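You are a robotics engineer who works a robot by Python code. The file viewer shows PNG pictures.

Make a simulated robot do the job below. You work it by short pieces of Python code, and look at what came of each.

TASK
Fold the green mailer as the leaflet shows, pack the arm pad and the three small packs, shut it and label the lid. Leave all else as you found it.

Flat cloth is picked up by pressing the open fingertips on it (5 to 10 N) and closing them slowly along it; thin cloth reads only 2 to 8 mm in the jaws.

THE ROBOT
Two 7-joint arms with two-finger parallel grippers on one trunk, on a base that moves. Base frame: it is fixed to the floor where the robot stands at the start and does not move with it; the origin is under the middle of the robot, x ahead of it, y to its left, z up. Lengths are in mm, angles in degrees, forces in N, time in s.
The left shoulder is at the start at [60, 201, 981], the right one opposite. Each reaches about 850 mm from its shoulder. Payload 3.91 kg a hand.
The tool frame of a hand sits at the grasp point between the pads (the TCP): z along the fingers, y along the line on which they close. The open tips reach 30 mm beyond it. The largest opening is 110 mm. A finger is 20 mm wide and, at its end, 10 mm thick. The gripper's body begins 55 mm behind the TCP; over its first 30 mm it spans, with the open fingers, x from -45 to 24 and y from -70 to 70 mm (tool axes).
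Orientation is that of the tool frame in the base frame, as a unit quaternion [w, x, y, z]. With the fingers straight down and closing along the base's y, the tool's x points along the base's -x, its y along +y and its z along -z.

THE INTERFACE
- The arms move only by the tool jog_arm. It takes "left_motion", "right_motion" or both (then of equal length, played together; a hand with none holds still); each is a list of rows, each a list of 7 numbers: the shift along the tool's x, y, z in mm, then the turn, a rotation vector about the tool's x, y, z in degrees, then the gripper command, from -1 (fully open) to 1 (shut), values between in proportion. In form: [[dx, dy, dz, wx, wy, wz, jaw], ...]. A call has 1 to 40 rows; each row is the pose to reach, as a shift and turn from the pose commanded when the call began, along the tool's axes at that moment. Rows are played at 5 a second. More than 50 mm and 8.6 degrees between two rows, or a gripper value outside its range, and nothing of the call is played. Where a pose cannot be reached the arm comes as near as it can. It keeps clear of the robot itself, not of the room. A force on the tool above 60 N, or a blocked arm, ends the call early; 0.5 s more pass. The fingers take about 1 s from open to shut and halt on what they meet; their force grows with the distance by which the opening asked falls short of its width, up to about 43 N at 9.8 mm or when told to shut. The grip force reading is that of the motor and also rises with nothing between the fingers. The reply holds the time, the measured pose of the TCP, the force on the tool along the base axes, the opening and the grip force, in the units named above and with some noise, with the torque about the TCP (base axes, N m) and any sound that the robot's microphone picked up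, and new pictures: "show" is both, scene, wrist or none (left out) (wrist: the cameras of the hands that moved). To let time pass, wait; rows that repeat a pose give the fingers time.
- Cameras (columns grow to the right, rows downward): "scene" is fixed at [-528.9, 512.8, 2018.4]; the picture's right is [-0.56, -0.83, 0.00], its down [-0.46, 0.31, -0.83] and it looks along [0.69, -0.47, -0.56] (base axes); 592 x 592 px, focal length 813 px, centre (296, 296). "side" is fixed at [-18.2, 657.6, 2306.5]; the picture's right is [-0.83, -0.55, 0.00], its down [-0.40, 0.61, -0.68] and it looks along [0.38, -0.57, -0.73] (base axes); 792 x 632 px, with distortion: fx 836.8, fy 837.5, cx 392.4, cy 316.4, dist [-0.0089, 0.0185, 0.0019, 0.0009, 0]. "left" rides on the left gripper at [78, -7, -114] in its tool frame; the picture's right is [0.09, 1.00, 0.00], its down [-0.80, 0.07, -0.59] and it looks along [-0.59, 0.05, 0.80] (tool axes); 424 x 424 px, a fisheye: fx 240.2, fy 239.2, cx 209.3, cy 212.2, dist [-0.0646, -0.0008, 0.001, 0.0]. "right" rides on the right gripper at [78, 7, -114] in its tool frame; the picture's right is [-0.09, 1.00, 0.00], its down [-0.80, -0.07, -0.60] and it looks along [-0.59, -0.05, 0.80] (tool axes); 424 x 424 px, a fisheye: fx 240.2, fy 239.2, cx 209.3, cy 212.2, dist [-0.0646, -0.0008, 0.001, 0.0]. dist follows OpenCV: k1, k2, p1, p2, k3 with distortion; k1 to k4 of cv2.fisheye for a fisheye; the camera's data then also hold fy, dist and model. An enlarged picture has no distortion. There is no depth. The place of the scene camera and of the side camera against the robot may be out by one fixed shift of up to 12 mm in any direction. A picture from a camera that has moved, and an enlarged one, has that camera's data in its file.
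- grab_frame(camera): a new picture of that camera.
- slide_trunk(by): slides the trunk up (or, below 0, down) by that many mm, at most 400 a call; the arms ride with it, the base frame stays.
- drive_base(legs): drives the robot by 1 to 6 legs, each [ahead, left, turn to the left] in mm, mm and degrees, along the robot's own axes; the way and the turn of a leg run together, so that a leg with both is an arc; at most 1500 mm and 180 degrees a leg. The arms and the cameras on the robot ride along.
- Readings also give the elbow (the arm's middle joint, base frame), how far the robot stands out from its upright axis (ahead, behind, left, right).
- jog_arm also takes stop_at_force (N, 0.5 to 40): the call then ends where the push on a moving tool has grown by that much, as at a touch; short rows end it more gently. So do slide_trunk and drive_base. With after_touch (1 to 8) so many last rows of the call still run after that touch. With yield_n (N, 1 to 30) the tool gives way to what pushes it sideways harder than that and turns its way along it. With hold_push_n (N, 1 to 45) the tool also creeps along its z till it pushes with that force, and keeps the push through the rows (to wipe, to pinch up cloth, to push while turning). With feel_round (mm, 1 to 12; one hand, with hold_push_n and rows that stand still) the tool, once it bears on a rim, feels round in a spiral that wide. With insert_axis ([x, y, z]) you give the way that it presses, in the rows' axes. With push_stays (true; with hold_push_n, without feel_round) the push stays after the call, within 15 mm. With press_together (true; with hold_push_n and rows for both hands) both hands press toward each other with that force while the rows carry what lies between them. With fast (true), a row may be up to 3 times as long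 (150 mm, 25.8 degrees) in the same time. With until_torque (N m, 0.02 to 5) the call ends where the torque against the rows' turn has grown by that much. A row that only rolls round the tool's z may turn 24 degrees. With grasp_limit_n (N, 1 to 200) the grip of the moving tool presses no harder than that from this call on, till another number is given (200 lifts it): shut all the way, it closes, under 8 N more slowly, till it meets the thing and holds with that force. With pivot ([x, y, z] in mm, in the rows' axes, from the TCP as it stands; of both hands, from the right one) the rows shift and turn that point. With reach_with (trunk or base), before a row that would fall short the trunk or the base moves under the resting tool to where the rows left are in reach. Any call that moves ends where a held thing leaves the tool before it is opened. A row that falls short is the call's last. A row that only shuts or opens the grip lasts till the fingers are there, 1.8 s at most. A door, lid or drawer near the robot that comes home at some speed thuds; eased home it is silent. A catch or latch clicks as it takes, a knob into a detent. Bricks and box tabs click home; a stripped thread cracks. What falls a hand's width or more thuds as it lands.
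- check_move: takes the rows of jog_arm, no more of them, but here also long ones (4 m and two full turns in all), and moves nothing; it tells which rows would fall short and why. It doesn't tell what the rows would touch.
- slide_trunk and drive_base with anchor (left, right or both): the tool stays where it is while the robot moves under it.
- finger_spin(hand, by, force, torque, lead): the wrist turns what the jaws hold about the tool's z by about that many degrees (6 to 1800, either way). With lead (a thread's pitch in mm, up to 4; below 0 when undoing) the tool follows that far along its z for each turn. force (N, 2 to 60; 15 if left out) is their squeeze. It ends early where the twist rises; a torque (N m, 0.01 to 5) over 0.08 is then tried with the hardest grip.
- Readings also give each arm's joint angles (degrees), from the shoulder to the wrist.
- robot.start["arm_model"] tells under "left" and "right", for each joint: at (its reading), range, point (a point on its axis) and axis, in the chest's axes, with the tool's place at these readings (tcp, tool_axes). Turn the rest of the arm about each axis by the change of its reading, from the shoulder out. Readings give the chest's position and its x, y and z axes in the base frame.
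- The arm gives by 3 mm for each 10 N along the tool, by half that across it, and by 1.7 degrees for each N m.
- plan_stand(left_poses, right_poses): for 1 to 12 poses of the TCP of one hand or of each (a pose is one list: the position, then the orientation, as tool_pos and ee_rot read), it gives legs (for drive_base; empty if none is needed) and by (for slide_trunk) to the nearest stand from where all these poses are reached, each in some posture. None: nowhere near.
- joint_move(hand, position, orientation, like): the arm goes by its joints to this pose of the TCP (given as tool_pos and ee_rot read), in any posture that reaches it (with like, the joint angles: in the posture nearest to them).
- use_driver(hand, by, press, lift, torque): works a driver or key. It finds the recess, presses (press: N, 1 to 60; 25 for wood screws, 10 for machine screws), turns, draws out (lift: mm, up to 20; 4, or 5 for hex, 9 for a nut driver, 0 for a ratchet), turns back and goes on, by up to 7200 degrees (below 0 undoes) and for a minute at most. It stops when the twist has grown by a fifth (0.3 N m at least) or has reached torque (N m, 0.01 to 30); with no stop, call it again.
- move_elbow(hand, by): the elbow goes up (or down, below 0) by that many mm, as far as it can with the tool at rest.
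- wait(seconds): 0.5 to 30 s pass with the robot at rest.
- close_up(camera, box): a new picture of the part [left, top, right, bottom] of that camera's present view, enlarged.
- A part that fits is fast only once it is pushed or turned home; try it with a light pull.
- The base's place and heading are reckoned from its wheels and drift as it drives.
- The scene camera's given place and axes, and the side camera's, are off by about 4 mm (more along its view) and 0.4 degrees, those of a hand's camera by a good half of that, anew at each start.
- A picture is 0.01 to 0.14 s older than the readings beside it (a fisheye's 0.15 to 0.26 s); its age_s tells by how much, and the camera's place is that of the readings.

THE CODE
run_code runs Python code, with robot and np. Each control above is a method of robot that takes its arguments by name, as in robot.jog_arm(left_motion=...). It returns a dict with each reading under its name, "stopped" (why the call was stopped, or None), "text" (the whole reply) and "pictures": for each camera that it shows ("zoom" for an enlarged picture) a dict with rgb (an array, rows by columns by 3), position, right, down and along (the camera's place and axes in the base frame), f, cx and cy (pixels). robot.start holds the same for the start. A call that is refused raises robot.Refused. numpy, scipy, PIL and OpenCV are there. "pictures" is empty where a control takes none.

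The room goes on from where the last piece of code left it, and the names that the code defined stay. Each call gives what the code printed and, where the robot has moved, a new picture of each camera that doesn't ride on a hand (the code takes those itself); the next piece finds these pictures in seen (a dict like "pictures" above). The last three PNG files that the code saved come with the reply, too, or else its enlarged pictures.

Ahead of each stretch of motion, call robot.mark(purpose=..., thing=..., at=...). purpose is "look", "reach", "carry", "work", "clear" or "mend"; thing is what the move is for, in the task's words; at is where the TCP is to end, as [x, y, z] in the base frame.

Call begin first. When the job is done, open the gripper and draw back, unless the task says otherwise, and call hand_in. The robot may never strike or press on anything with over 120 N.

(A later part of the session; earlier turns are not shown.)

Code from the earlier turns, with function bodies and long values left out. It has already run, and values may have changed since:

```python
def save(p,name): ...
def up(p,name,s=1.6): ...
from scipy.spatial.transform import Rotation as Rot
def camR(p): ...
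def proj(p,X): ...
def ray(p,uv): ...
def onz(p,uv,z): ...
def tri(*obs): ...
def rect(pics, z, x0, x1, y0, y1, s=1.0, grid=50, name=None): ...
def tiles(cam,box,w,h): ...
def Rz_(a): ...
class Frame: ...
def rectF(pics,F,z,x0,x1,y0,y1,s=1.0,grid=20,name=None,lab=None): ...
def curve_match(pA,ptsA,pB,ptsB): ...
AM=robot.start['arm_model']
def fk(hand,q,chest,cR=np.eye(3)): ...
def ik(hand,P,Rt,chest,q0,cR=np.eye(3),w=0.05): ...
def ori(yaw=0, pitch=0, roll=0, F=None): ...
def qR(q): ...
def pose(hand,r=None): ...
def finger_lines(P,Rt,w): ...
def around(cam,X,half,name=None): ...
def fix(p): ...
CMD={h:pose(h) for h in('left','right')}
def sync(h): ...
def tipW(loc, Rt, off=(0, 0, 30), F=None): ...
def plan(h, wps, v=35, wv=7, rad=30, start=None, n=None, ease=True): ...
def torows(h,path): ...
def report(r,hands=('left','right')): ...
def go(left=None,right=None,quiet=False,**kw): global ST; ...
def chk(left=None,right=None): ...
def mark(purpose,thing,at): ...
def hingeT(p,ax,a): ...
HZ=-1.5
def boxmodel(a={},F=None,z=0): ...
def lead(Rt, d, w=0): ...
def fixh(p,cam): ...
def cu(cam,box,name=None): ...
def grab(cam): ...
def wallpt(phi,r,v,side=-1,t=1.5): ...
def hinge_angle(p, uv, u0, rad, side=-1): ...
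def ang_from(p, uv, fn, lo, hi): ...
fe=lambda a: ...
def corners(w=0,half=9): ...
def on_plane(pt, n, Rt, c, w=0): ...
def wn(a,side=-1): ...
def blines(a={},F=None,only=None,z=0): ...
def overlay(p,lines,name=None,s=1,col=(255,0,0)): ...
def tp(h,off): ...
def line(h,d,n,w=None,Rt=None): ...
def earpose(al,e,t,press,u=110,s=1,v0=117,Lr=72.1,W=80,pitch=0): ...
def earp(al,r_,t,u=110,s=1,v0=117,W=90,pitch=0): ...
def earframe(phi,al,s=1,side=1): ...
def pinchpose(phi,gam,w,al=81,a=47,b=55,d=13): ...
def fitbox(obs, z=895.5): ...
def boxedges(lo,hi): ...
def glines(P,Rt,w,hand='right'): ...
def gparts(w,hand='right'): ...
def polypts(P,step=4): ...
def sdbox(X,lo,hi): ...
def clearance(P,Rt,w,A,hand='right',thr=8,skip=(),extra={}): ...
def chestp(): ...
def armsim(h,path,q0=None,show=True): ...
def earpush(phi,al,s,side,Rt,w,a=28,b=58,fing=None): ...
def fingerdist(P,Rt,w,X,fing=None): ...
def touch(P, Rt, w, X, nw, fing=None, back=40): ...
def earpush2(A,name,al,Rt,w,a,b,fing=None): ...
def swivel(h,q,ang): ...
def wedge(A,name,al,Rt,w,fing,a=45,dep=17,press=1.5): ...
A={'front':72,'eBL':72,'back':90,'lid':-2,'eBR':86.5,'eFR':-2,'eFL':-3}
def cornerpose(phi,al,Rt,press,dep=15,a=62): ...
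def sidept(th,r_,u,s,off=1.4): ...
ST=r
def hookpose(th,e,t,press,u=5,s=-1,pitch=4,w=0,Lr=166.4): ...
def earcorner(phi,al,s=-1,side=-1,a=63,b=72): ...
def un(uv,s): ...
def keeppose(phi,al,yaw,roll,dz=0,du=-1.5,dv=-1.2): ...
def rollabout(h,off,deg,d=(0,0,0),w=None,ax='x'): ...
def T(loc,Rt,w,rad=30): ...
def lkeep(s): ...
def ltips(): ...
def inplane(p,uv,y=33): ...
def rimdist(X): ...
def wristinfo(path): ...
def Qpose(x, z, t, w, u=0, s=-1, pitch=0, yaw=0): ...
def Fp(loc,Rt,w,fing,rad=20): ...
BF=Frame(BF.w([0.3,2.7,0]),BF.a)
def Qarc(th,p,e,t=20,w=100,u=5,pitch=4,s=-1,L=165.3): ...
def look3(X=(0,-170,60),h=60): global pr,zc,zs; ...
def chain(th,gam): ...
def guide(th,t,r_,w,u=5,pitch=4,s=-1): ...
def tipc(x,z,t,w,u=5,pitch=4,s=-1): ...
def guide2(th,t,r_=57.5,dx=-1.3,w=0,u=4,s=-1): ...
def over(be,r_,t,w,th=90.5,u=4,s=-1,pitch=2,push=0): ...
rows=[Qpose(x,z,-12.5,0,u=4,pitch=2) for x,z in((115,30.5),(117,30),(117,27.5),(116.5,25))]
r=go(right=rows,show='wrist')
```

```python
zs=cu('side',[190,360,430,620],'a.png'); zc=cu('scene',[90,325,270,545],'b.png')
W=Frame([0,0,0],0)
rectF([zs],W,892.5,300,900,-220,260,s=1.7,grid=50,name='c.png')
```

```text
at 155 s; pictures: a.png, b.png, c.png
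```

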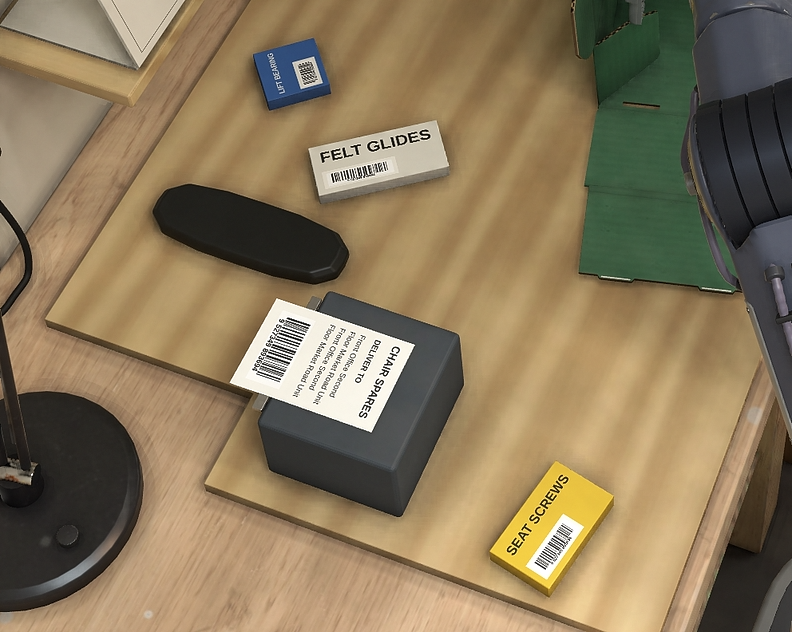

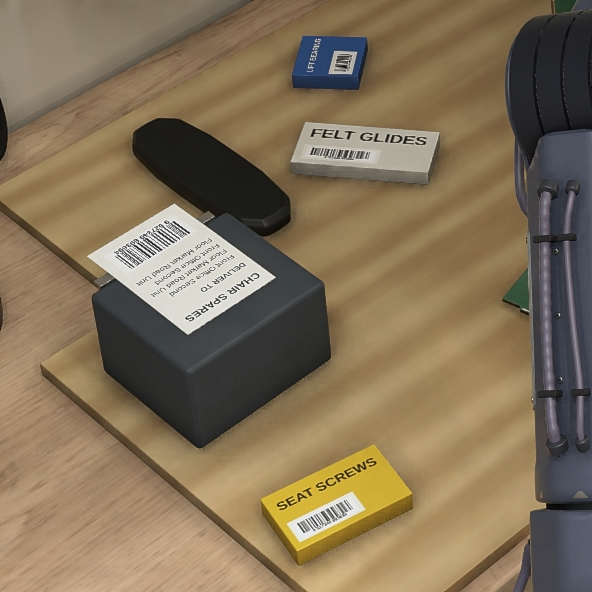

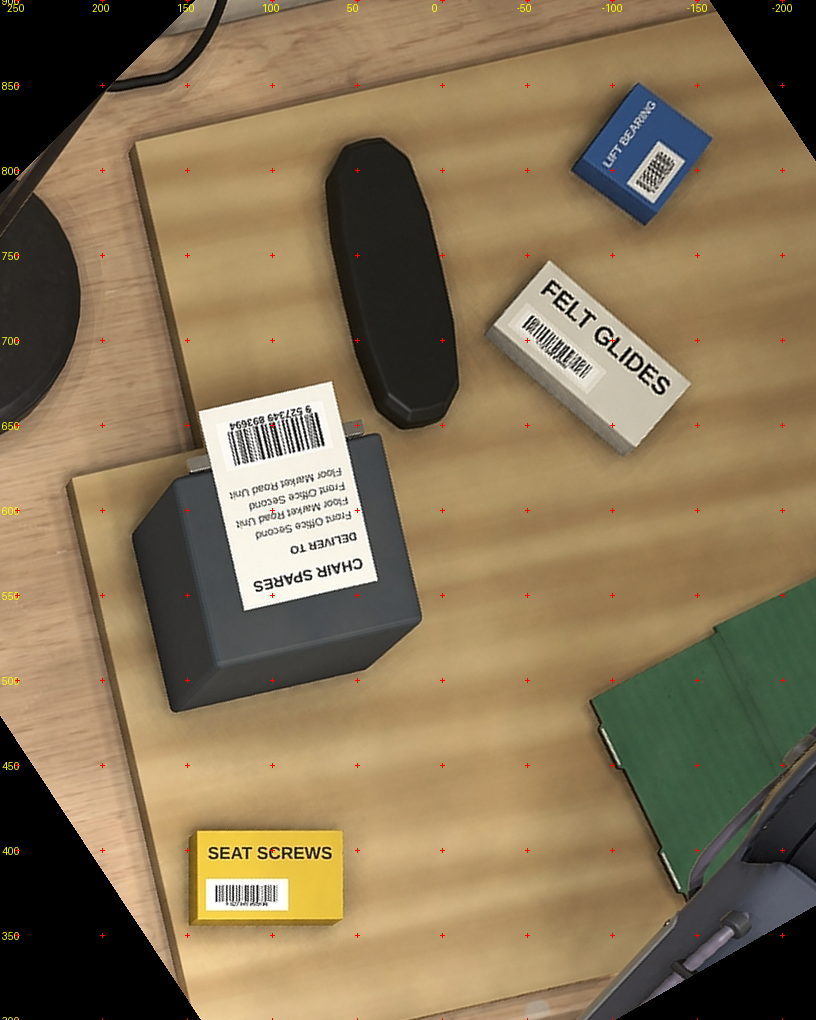

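```python
A.update(oR=89,sR=90.5,iR=90.5,eFR=90,eBR=90)
wps=[tipc(100,36,-11,0,u=4,pitch=2)+(6,),tipc(96,72,-6,0,u=4,pitch=2)+(15,),tipc(104,102,0,20,u=3,pitch=2)+(14,),tipc(118.5,100,0,36,u=2,pitch=2)+(10,),tipc(118.5,66,0,36,u=1,pitch=2)+(5,),tipc(118.5,42,0,34,u=1,pitch=2)]
pa=plan('right',wps,v=19,wv=8)
for p in pa: print(BF.l(p[0]+p[1][:,2]*30),round(p[2]),clearance(*p,A,thr=6))
chk(right=pa)
```

```text
[   4.  -108.9   30.1] 0 ['eFR:tip- -2,fin- -2', 'eBR:fin- -3,tip- -3', 'oR:tip- 1,fin- 1', 'iR:tip- -4,fin- -4,tip+ 5']
[  4.  -99.2  43.4] 0 ['iR:fin- 4,tip- 5']
[  4.  -97.3  61. ] 0 []
[  3.8 -98.1  78.2] 4 ['iR:tip- 4']
[   3.2 -102.2   94.2] 15 []
[   2.3 -113.8  100.2] 31 []
[   1.6 -118.5   86.6] 36 []
[   1.1 -118.5   68.8] 36 []
[   1.  -118.5   50.9] 35 []
[   1.  -118.5   42. ] 34 []
10 rows: every row is in reach
at 155 s; pictures: scene, side
```

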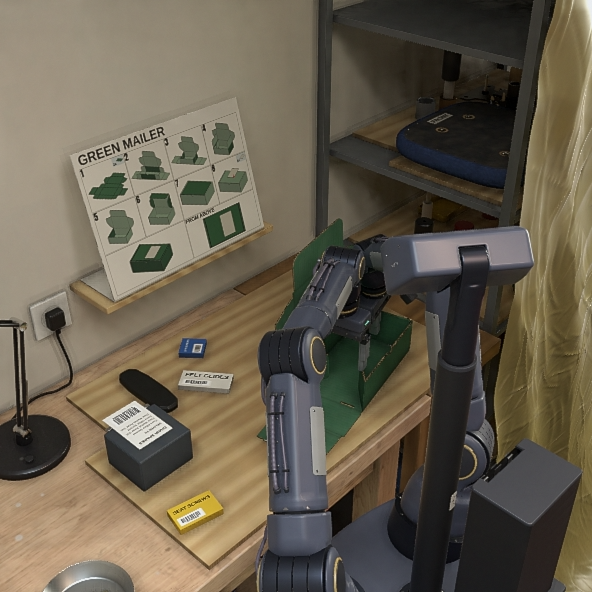

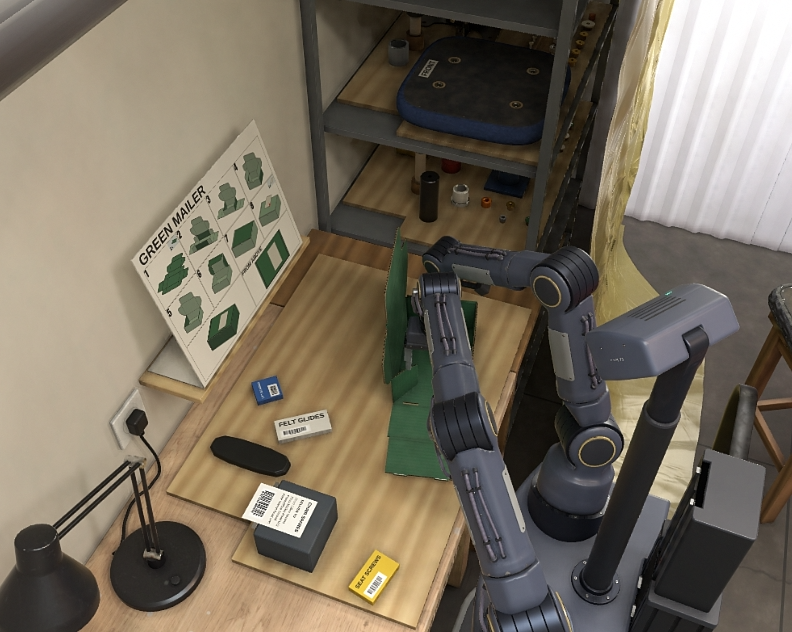

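```python
first=[tipc(101,29,-11.5,0,u=4,pitch=2)]
pa=first+plan('right',[tipc(96,72,-6,0,u=4,pitch=2)+(15,),tipc(102,101,0,34,u=3,pitch=2)+(12,),tipc(118.5,97,0,36,u=1,pitch=2)],v=22,wv=8,start=first[0])
for p in pa: print(BF.l(p[0]+p[1][:,2]*30),round(p[2]),clearance(*p,A,thr=4))
mark('reach','green mailer: right side wall, to hold the box',tipc(118.5,42,0,0,u=1,pitch=2)[0])
r=go(right=pa,show='wrist'); report(r,('left',)); ltips()
look3((0,-100,50),45)
```

```text
[   4. -101.   29.] 0 ['iR:tip- 3,fin- 3']
[   4. -100.   38.] 0 ['iR:fin- 4']
[  4.  -97.9  56. ] 0 []
[  3.8 -97.4  73.8] 2 []
[   3.3 -100.    91.2] 23 []
[   2.1 -109.7   99.1] 35 []
[   1.  -118.5   97. ] 36 []
t 157.2 stopped: None
  right tip [   1.5 -117.5   95.6] err [ 0.6  0.7 -1.4] 0.5 deg F [-0.  -0.8 -0.4] w 36.0 gf 0.1 elb [-226.    95.9  396.4]
  > right joints allow a turn about the tool's z of: [200.0, -130.0]
  > stops so far: 1
t 157.2 stopped: None
  left tip [-3.  74.6 73.8] err [ 0.4 -1.6 -1.7] 0.2 deg F [-0.6 -7.6 27.8] w 92.0 gf 0.0 elb [-77.5 385.3 318.7]
  > right joints allow a turn about the tool's z of: [200.0, -130.0]
  > stops so far: 1
L rear [48.  74.6 74.2] L front [-54.   74.5  73.4] torque [-0.1 -0.   0.1]
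at 157 s; pictures: scene, side, c.png, a.png, b.png
```

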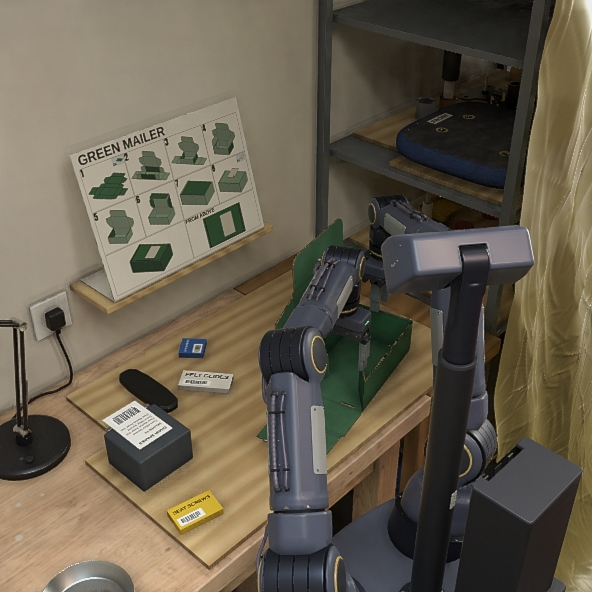

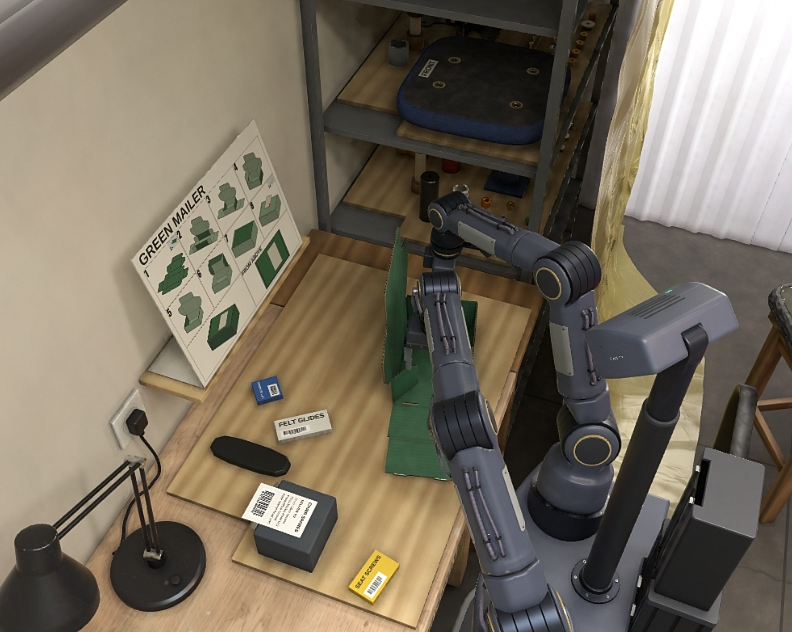

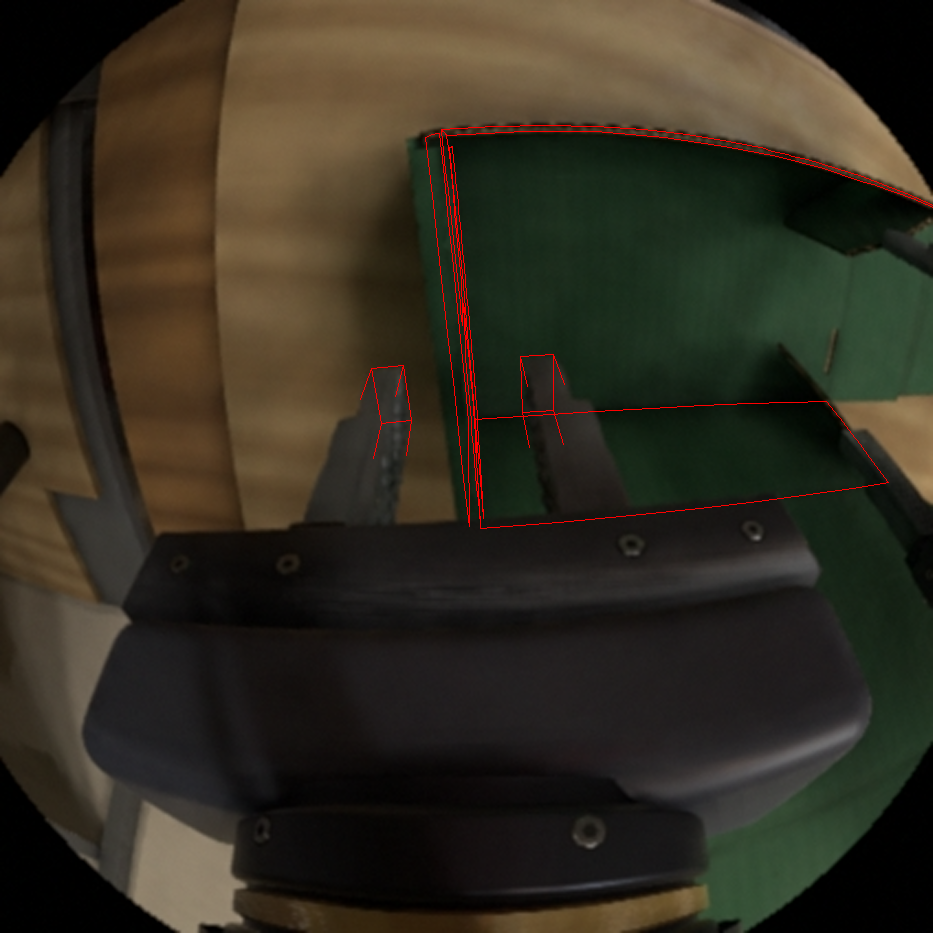

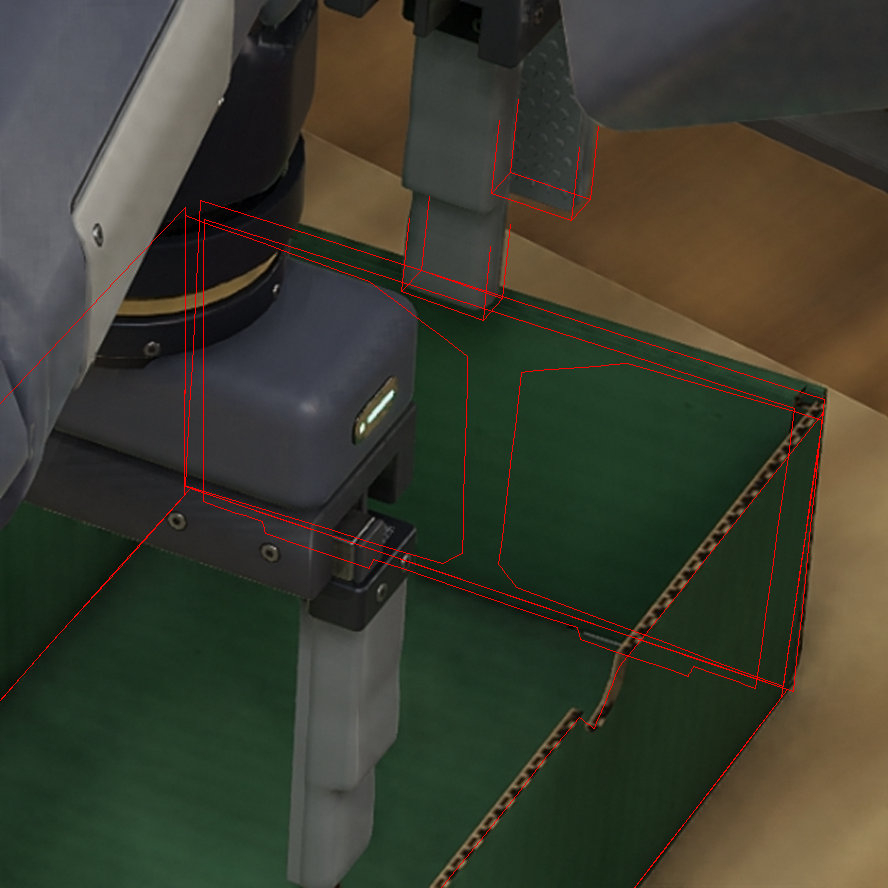

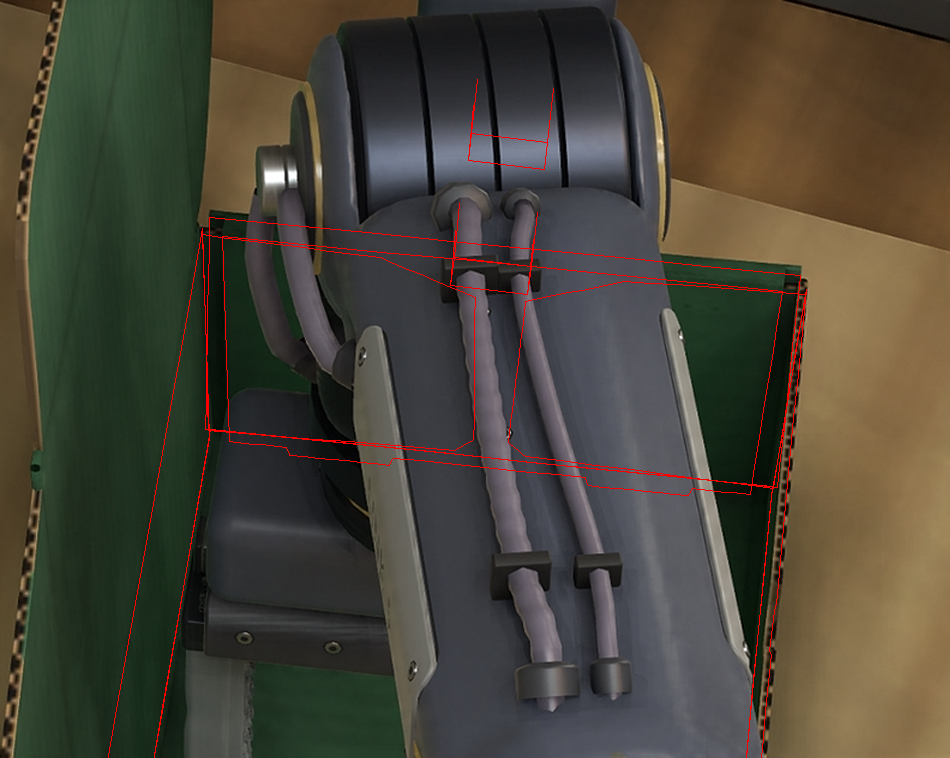

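```python
z=around('scene',BF.w([-35,-112,5]),14,'a.png'); z2=around('scene',BF.w([-70,-116,78]),10,'b.png')
z3=cu('right',[180,50,250,120],'c.png')
for nm,uv in (('a',(296,296)),): print(BF.l(onz(z,uv,895.5)))
```

```text
[ -27.9 -119.1    0. ]
at 157 s; pictures: a.png, b.png, c.png
```

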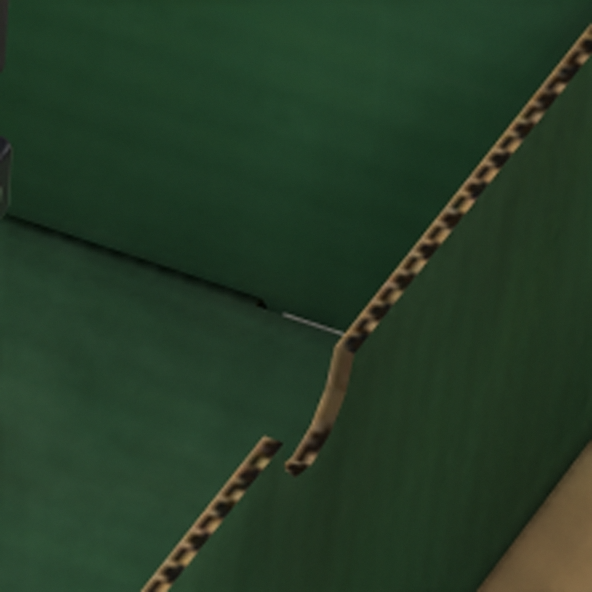

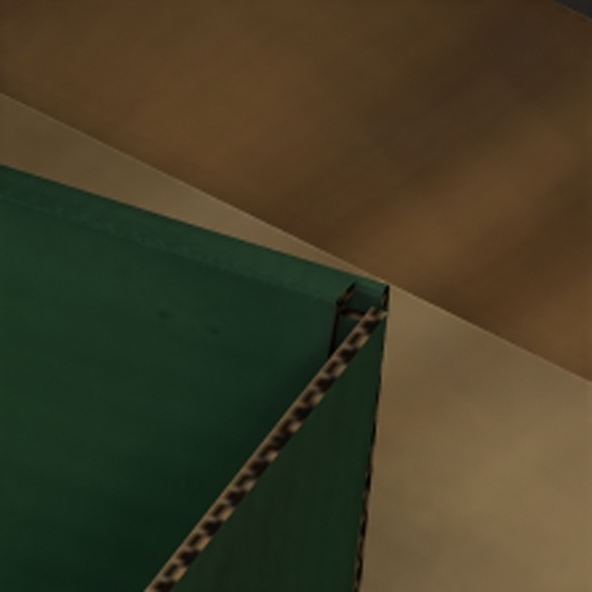

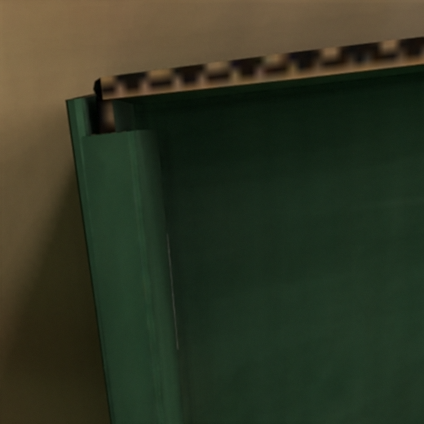

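```python
g=tipc(120,42,0,0,u=0.5,pitch=2)
rows=[tipc(120,82,0,36,u=0.5,pitch=2),tipc(120,60,0,32,u=0.5,pitch=2),tipc(120,45,0,20,u=0.5,pitch=2),g,g]
r=go(right=rows); report(r,('left',)); print(BF.R.T@np.array(r['right_torque']))
sync('left'); w0_=ST['left_width']; ltips()
pl=grab('left'); overlay(pl,blines(A,z=HZ,only=['base','front','eFL','eBL','back','oL']),'a.png',2.2)
```

```text
t 158.3 stopped: None
  right tip [   1.8 -120.    48.6] err [1.3 0.1 6.6] 0.3 deg F [ 0.  -1.1 19.8] w 8.9 gf 42.8 elb [-208.1   95.3  391.4]
  > right joints allow a turn about the tool's z of: [150.0, -140.0]
  > stops so far: 1
t 158.3 stopped: None
  left tip [-3.1 74.8 73.8] err [ 0.4 -1.4 -1.7] 0.3 deg F [ 0.1 -8.5 27.9] w 92.0 gf 0.1 elb [-72.7 385.4 318.2]
  > right joints allow a turn about the tool's z of: [150.0, -140.0]
  > stops so far: 1
[-0.   0.2  0. ]
L rear [47.9 74.7 74.1] L front [-54.   74.8  73.5] torque [-0.1 -0.   0. ]
at 158 s; pictures: scene, side, a.png
```

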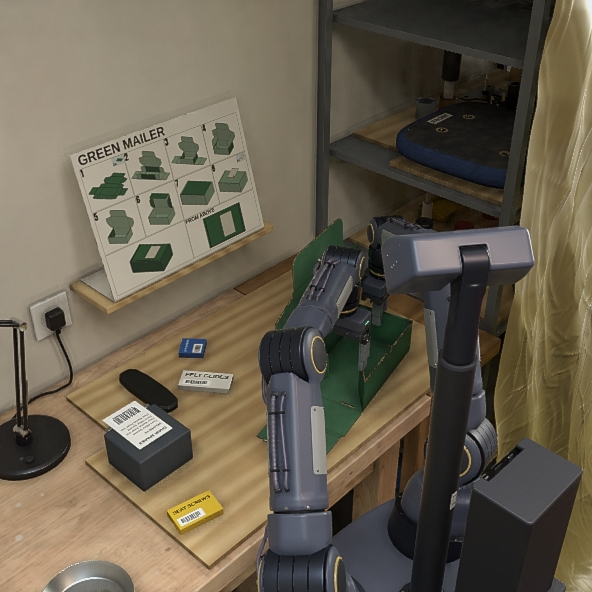

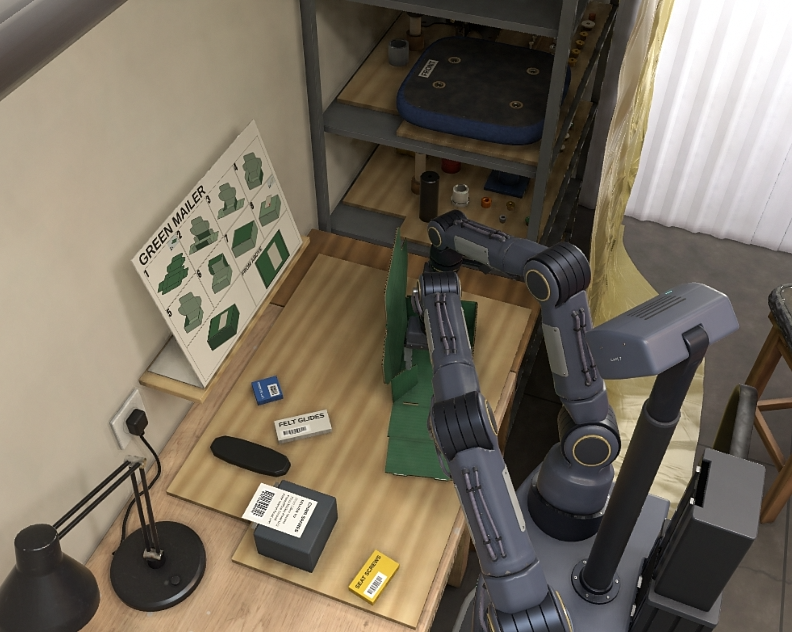

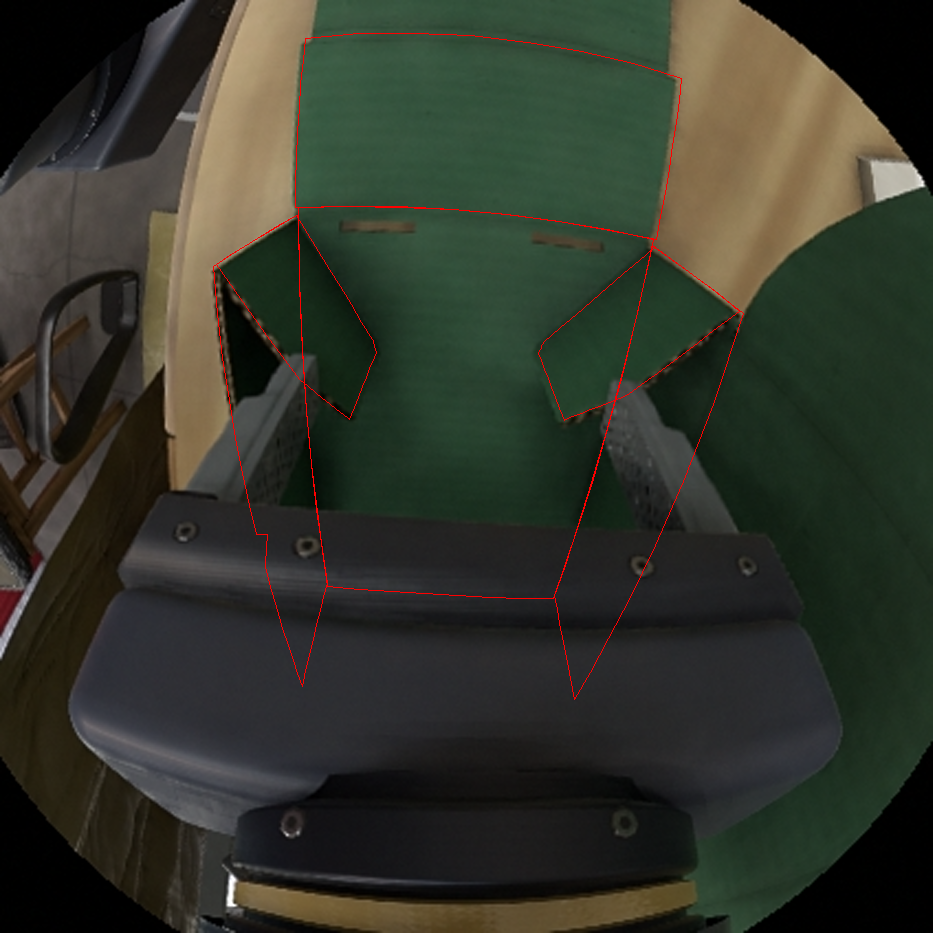

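```python
st=tp('left',(0,0,30)); P_,R_=CMD['left']
rows=[]
for al in (149,143,132,120,108,98,92,91):
    a=np.radians(al); v=114+47*np.cos(a)+1.0*(al-91)/58; uf=-79.3+47*np.sin(a)+1
    sb=np.sqrt(max(47**2-(v+2.8-114)**2,0)); ub=78.9-sb-1.4
    w=ub-uf-10; d=np.array([(ub+uf)/2-st[0],v-st[1],0]); rows.append((P_+BF.R@d,R_,min(w+0.6,93) if al<149 else 93)); print(al,round(uf,1),round(ub,1),round(v,1),round(w,1))
rows+=[rows[-1]]
mark('work','green mailer: left ears square',rows[-1][0])
r=go(left=rows,hold_push_n=10,show='wrist'); ltips(); report(r,('right',))
BF=Frame(BF.w([-0.3,-1.8,0]),BF.a); A.update(eFL=91,eBL=88)
pl=fixh(fix(r['pictures']['left']),'left'); overlay(pl,blines(A,z=HZ,only=['base','front','eFL','eBL','back','oL','iL']),'a.png',2.2)
zs=around('side',BF.w([0,150,40]),70); overlay(zs,blines(A,z=HZ),'b.png',1.2)
```

```text
149 -54.1 47.9 74.7 92.0
143 -50.0 44.9 77.4 84.9
132 -43.4 39.7 83.3 73.1
120 -37.6 35.1 91.0 62.7
108 -33.6 31.9 99.8 55.5
98 -31.8 30.6 107.6 52.4
92 -31.3 30.5 112.4 51.8
91 -31.3 30.5 113.2 51.8
t 160.5 stopped: None
  left tip [ -0.7 118.2  73.9] err [0. 0. 0.] 0.0 deg F [-0.9 -0.8  9.1] w 53.3 gf 0.1 elb [-72.9 420.5 343.1]
  > left joints allow a turn about the tool's z of: [170.0, -220.0]
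  > stops so far: 1
L rear [ 31.  118.2  74.1] L front [-32.3 118.1  73.7] torque [ 0.  -0.1 -0. ]
t 160.5 stopped: None
  right tip [   1.7 -120.1   48.6] err [ 1.3 -0.   6.6] 0.3 deg F [ 0.1 -0.  19.9] w 8.7 gf 43.3 elb [-207.1   94.5  390.8]
  > left joints allow a turn about the tool's z of: [170.0, -220.0]
  > stops so far: 1
at 161 s; pictures: scene, side, a.png, b.png
```

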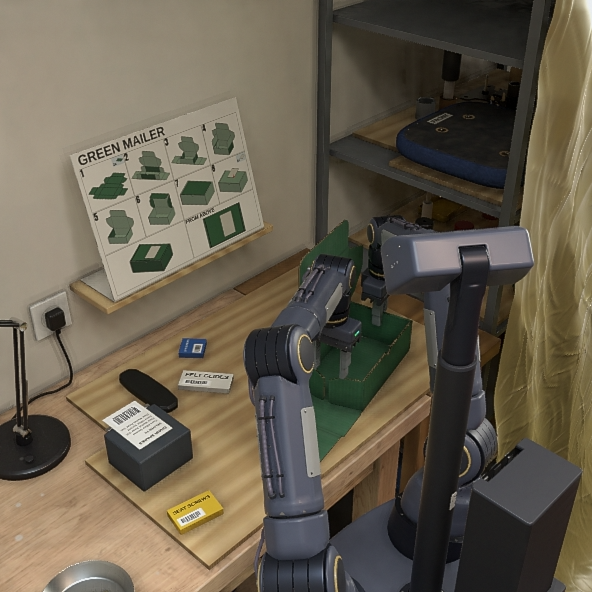

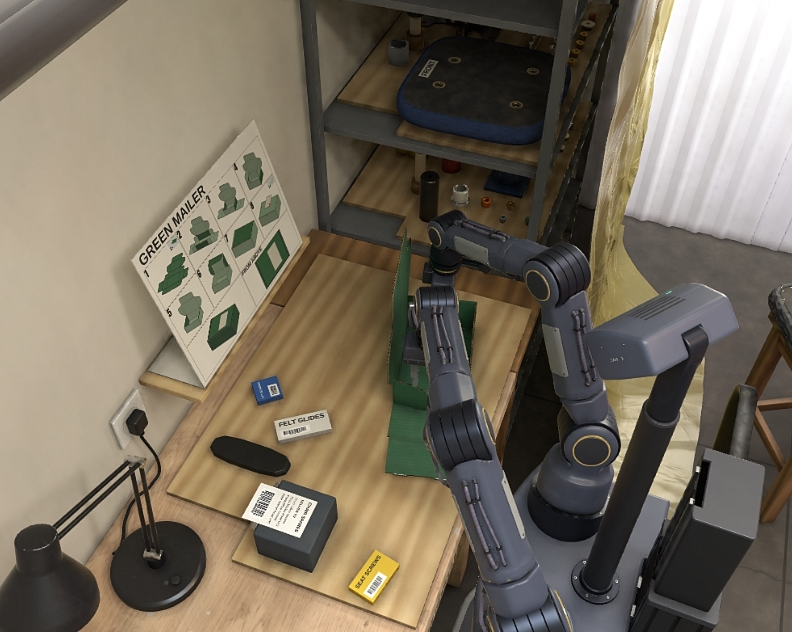

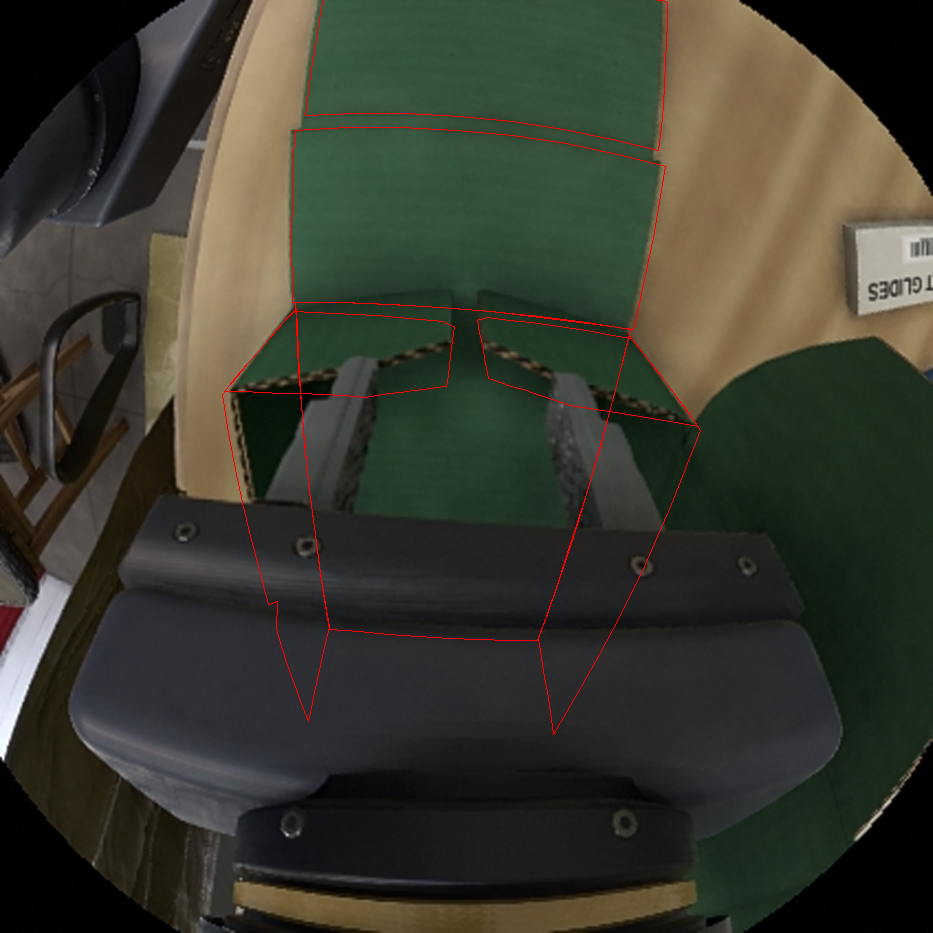

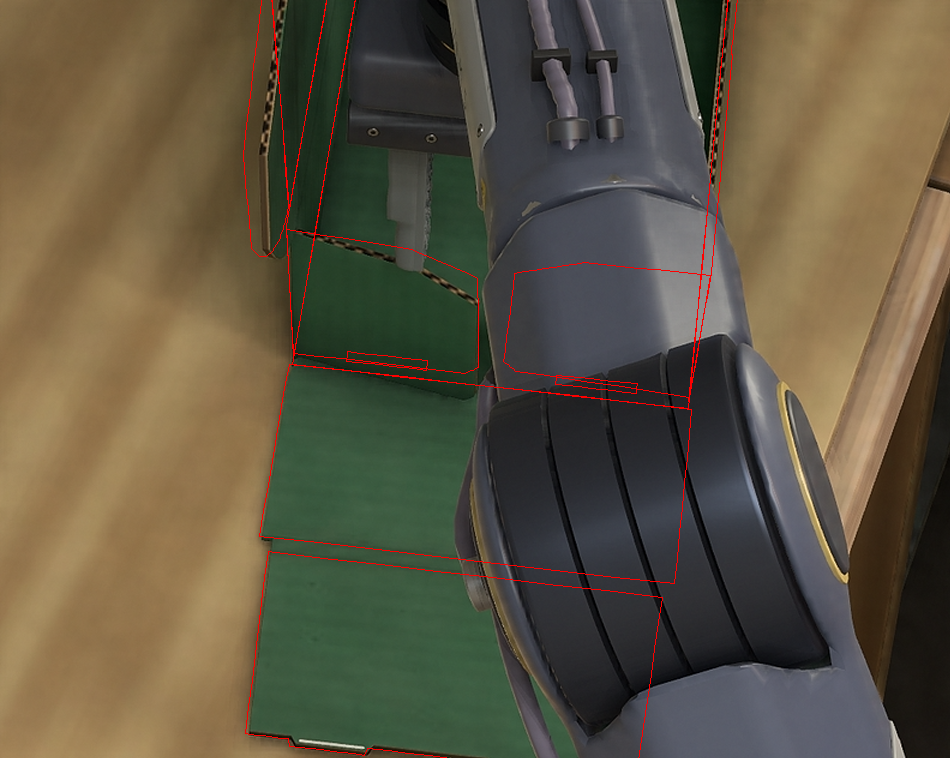

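```python
sync('left')
rows=line('left',(0,-10.5,0),2,w=57); rows+=[rows[-1]]
mark('work','green mailer: left ears square',rows[-1][0])
r=go(left=rows,hold_push_n=9,show='wrist'); ltips()
A.update(eFL=91,eBL=91,front=89,back=89)
pl=fixh(fix(r['pictures']['left']),'left'); overlay(pl,blines(A,z=HZ,only=['base','front','eFL','eBL','back','oL','iL']),'a.png',2.2)
zs=around('side',BF.w([0,150,40]),70); overlay(zs,blines(A,z=HZ),'b.png',1.2)
```

```text
t 161.5 stopped: None
  left tip [ -1.1 109.3  75.8] err [0. 0. 0.] 0.0 deg F [-2.3  0.9 10.1] w 56.8 gf 0.0 elb [-73.3 413.7 335.5]
  > left joints allow a turn about the tool's z of: [170.0, -210.0]
  > stops so far: 1
L rear [ 32.3 109.4  76.2] L front [-34.5 109.2  75.4] torque [ 0.1 -0.1  0. ]
at 162 s; pictures: scene, side, a.png, b.png
```

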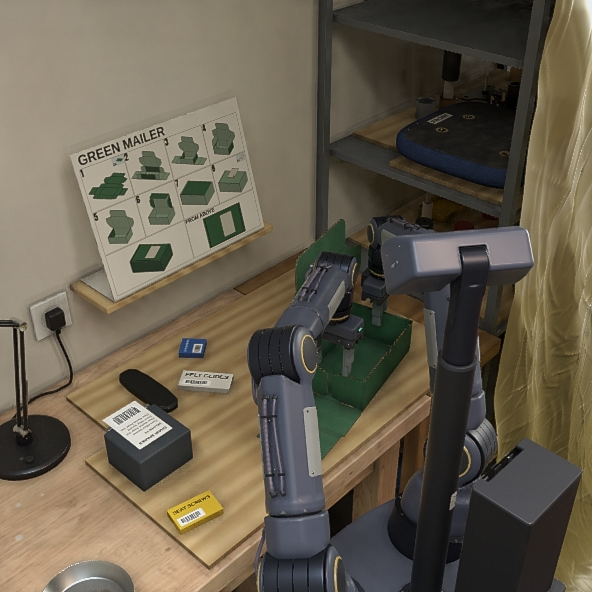

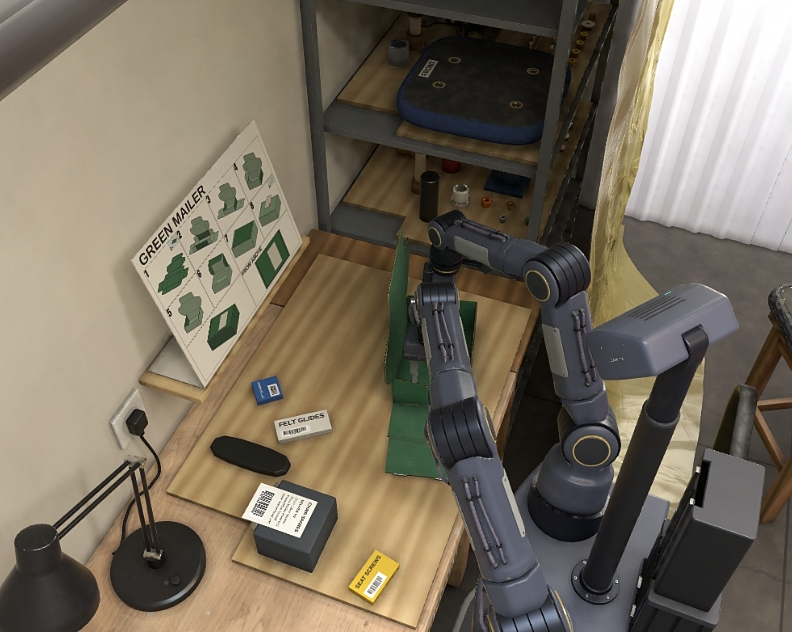

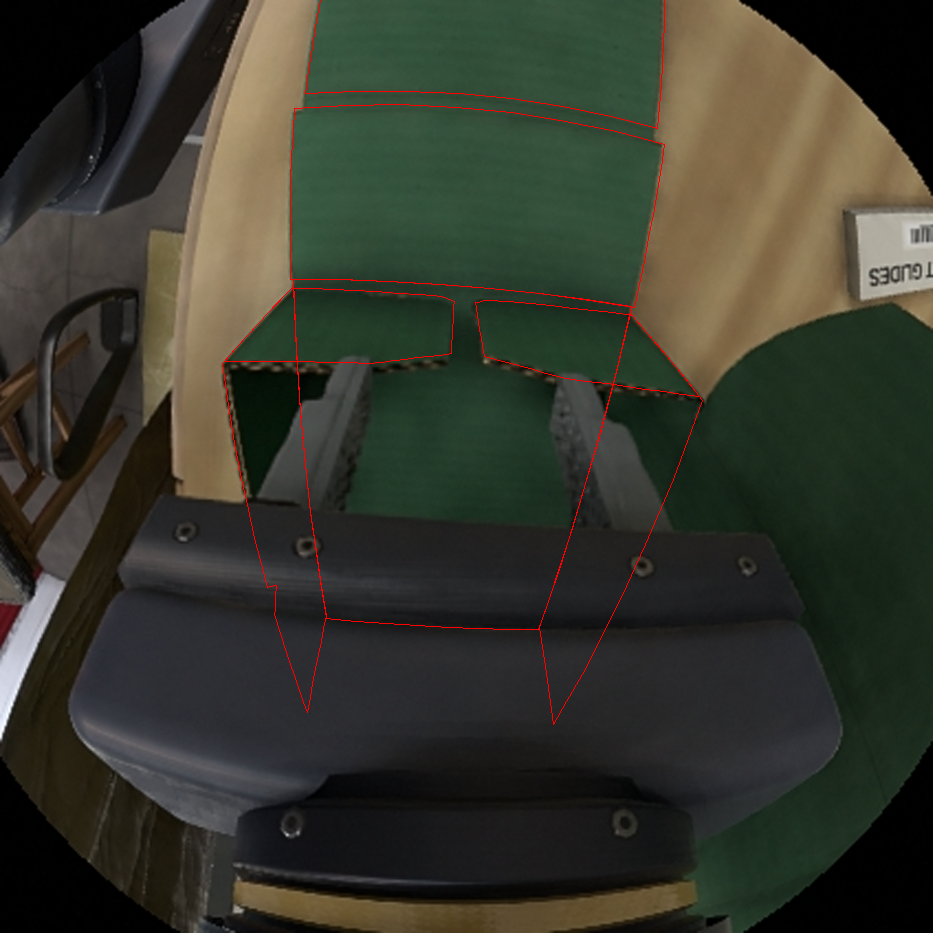

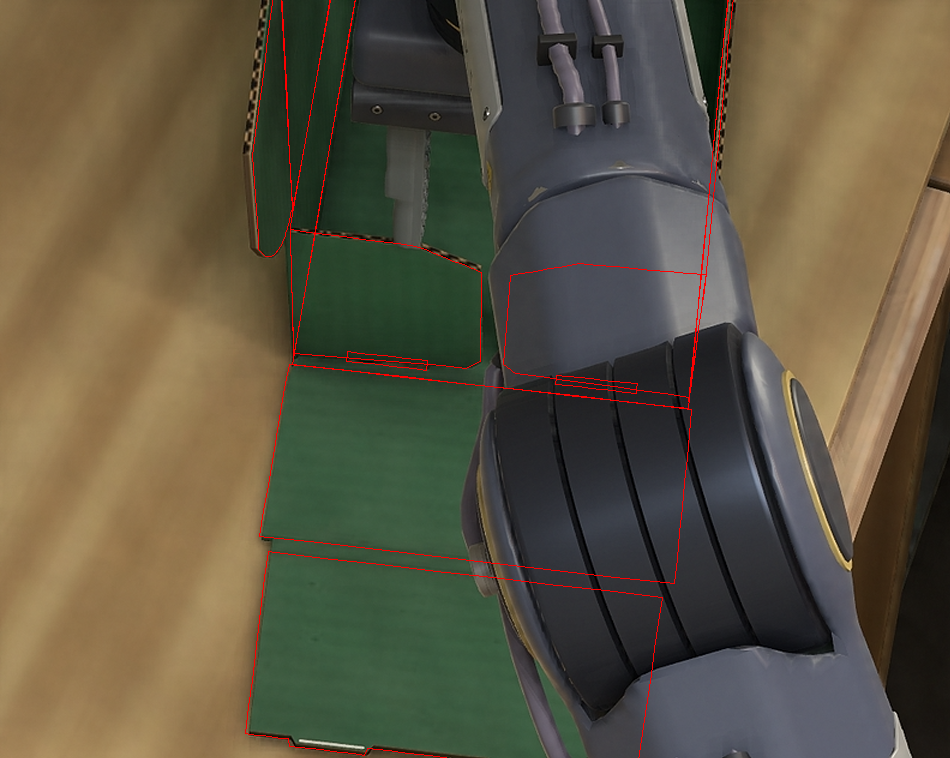

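```python
sync('left'); BF0=BF
def turned(F,deg,piv=(0,-118,0)):
    c=F.w(piv); o=c+Rz_(deg)@(F.o-c); return Frame(o,F.a+deg)
for deg in (0,-8,-13):
    BF=turned(BF0,deg)
    for pit in (0,-8):
        h=Qpose(272,8,38,50,u=0,s=1,pitch=pit)
        path=plan('left',[(CMD['left'][0]+np.array([0,0,25.]),CMD['left'][1],57),Qpose(300,30,38,50,u=0,s=1,pitch=pit),h],v=40,wv=8.4)
        print(deg,pit,h[0],end=' '); r=robot.check_move(left_motion=torows('left',path)); print(r['text'][:200]); o=armsim('left',path)
BF=BF0
print(AM['left']['range'])
```

```text
0 0 [ 431.7 -129.5  942.5] every row is in reach
max err 0.0 tarp axis dist min 343 end q [-30.2  20.    4.3 122.9  20.4  21.3  29.1] elbow [-99.3 619.5 403.5]
0 -8 [ 436.6 -127.2  942.2] every row is in reach
max err 0.0 tarp axis dist min 343 end q [-25.8  22.2   5.1 119.2  26.2  29.3  25.4] elbow [-84.3 616.2 398.3]
-8 0 [ 482.1 -109.6  942.5] every row is in reach
max err 0.0 tarp axis dist min 343 end q [-21.   26.1   6.2 111.6  21.2  32.6  15.2] elbow [-162.1  593.6  388.6]
-8 -8 [ 487.3 -107.9  942.2] every row is in reach
max err 0.0 tarp axis dist min 343 end q [-19.4  29.1   5.4 106.6  23.4  41.2  16.6] elbow [-146.5  587.8  381.4]
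-13 0 [ 514.9 -100.8  942.5] every row is in reach
max err 0.0 tarp axis dist min 344 end q [-17.5  30.9   6.9 103.   19.7  39.8  10.2] elbow [-196.8  572.3  375.6]
-13 -8 [520.2 -99.6 942.2] every row is in reach
max err 0.0 tarp axis dist min 344 end q [-16.8  34.3   5.9  97.3  21.   48.7  13.1] elbow [-180.4  565.6  366.5]
[[-129.0, 129.0], [-84.0, 118.0], [-147.0, 147.0], [2.0, 152.0], [-164.0, 164.0], [-115.0, 115.0], [-172.0, 172.0]]
at 162 s; pictures: scene, side
```

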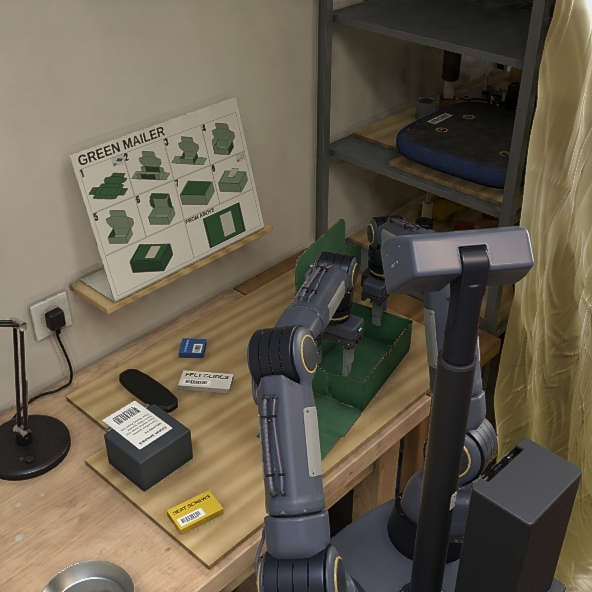

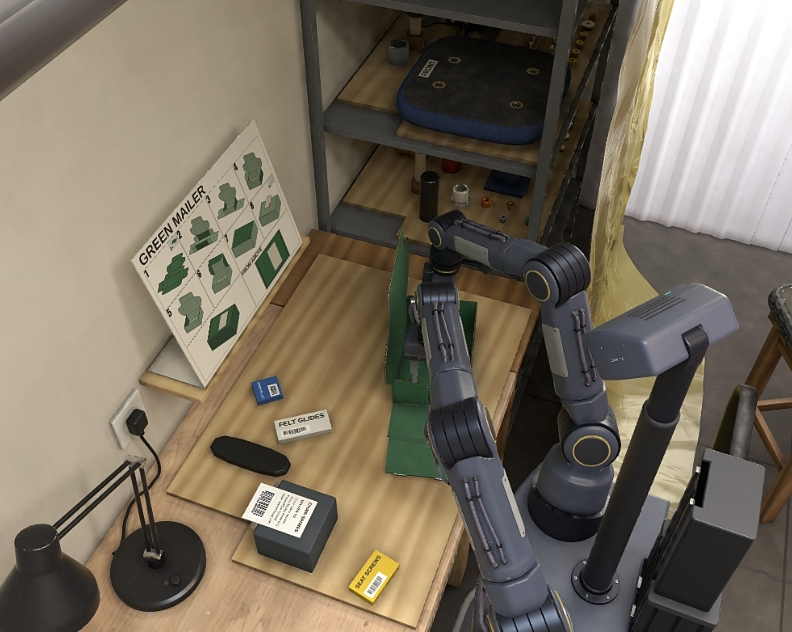

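```python
Pr0,Rr0=pose('right')
def rollbox(deg,press=1.5):
    c=BF.w((0,-121.7,-3)); Rm=Rot.from_rotvec(BF.R[:,0]*np.radians(deg)).as_matrix()
    return (c+Rm@(Pr0-c)-np.array([0,0,press]),Rm@Rr0,0)
pre=Qpose(303,9,38,50,u=0,s=1,pitch=0)
pl_=plan('left',[T((-3,122,112),ori(-80,0,0),57,20),T((-5,225,105),ori(-38,0,-17),52,60),Qpose(306,38,36,50,u=0,s=1,yaw=-6)+(20,),pre],v=36,wv=8.3)
N=len(pl_); pr_=[rollbox(4.5*np.clip((i-4)/(N-6),0,1)) for i in range(N)]
for p in pl_: print(BF.l(p[0]+p[1]@np.array([0,p[2]/2,30])),clearance(*p,A,'left',thr=8))
chk(left=pl_,right=pr_)
mark('reach','green mailer: left side wall',pre[0])
r=go(left=pl_,right=pr_,show='wrist')
pl=fixh(fix(r['pictures']['left']),'left'); Pl,Rl=pose('left'); FLl=list(finger_lines(Pl,Rl,r['left_width']))
def rolled(L,deg):
    c=BF.w((0,-121.7,-3)); Rm=Rot.from_rotvec(BF.R[:,0]*np.radians(deg)).as_matrix(); return [[c+Rm@(x-c) for x in l] for l in L]
Lm=rolled(blines(A,z=0,only=['base','front','eFL','eBL','back','oL','iL']),4.5)
overlay(pl,FLl+Lm,'a.png',2.2)
zs=around('side',BF.w([0,170,40]),75); overlay(zs,FLl+Lm,'b.png',1.2)
zc=around('scene',BF.w([0,170,40]),70); overlay(zc,FLl+Lm,'c.png',1.5)
```

```text
[ 26.5 116.7  91.1] []
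[ 24.6 135.5 108.7] []
[ 22.2 156.3 108.2] []
[ 19.7 178.3 105.4] []
[ 16.9 199.5 102.4] []
[ 13.7 219.   98.2] []
[ 10.4 236.7  92.5] []
[  7.8 254.3  83.8] []
[  5.4 270.   72.7] []
[  3.2 283.7  59.7] []
[  1.2 296.6  46.7] []
[ -0.  304.6  26.8] []
[ -0. 303.   9.] []
13 rows: every row is in reach
t 164.6 stopped: None
  left tip [  0.9 282.7  18.2] err [ 1.2 -0.8 -6.1] 0.6 deg F [ 0.2 -0.4  0. ] w 50.0 gf 0.1 elb [-107.7  639.6  403. ]
  right tip [   1.3 -121.1   49.8] err [-0.8  1.1  2.6] 0.2 deg F [-2.6 -0.1  7.8] w 8.7 gf 42.6 elb [-199.5   85.1  380.8]
  > left joints allow a turn about the tool's z of: [280.0, -190.0]
  > right joints allow a turn about the tool's z of: [260.0, -130.0]
  > stops so far: 1
at 165 s; pictures: scene, side, a.png, b.png, c.png
```

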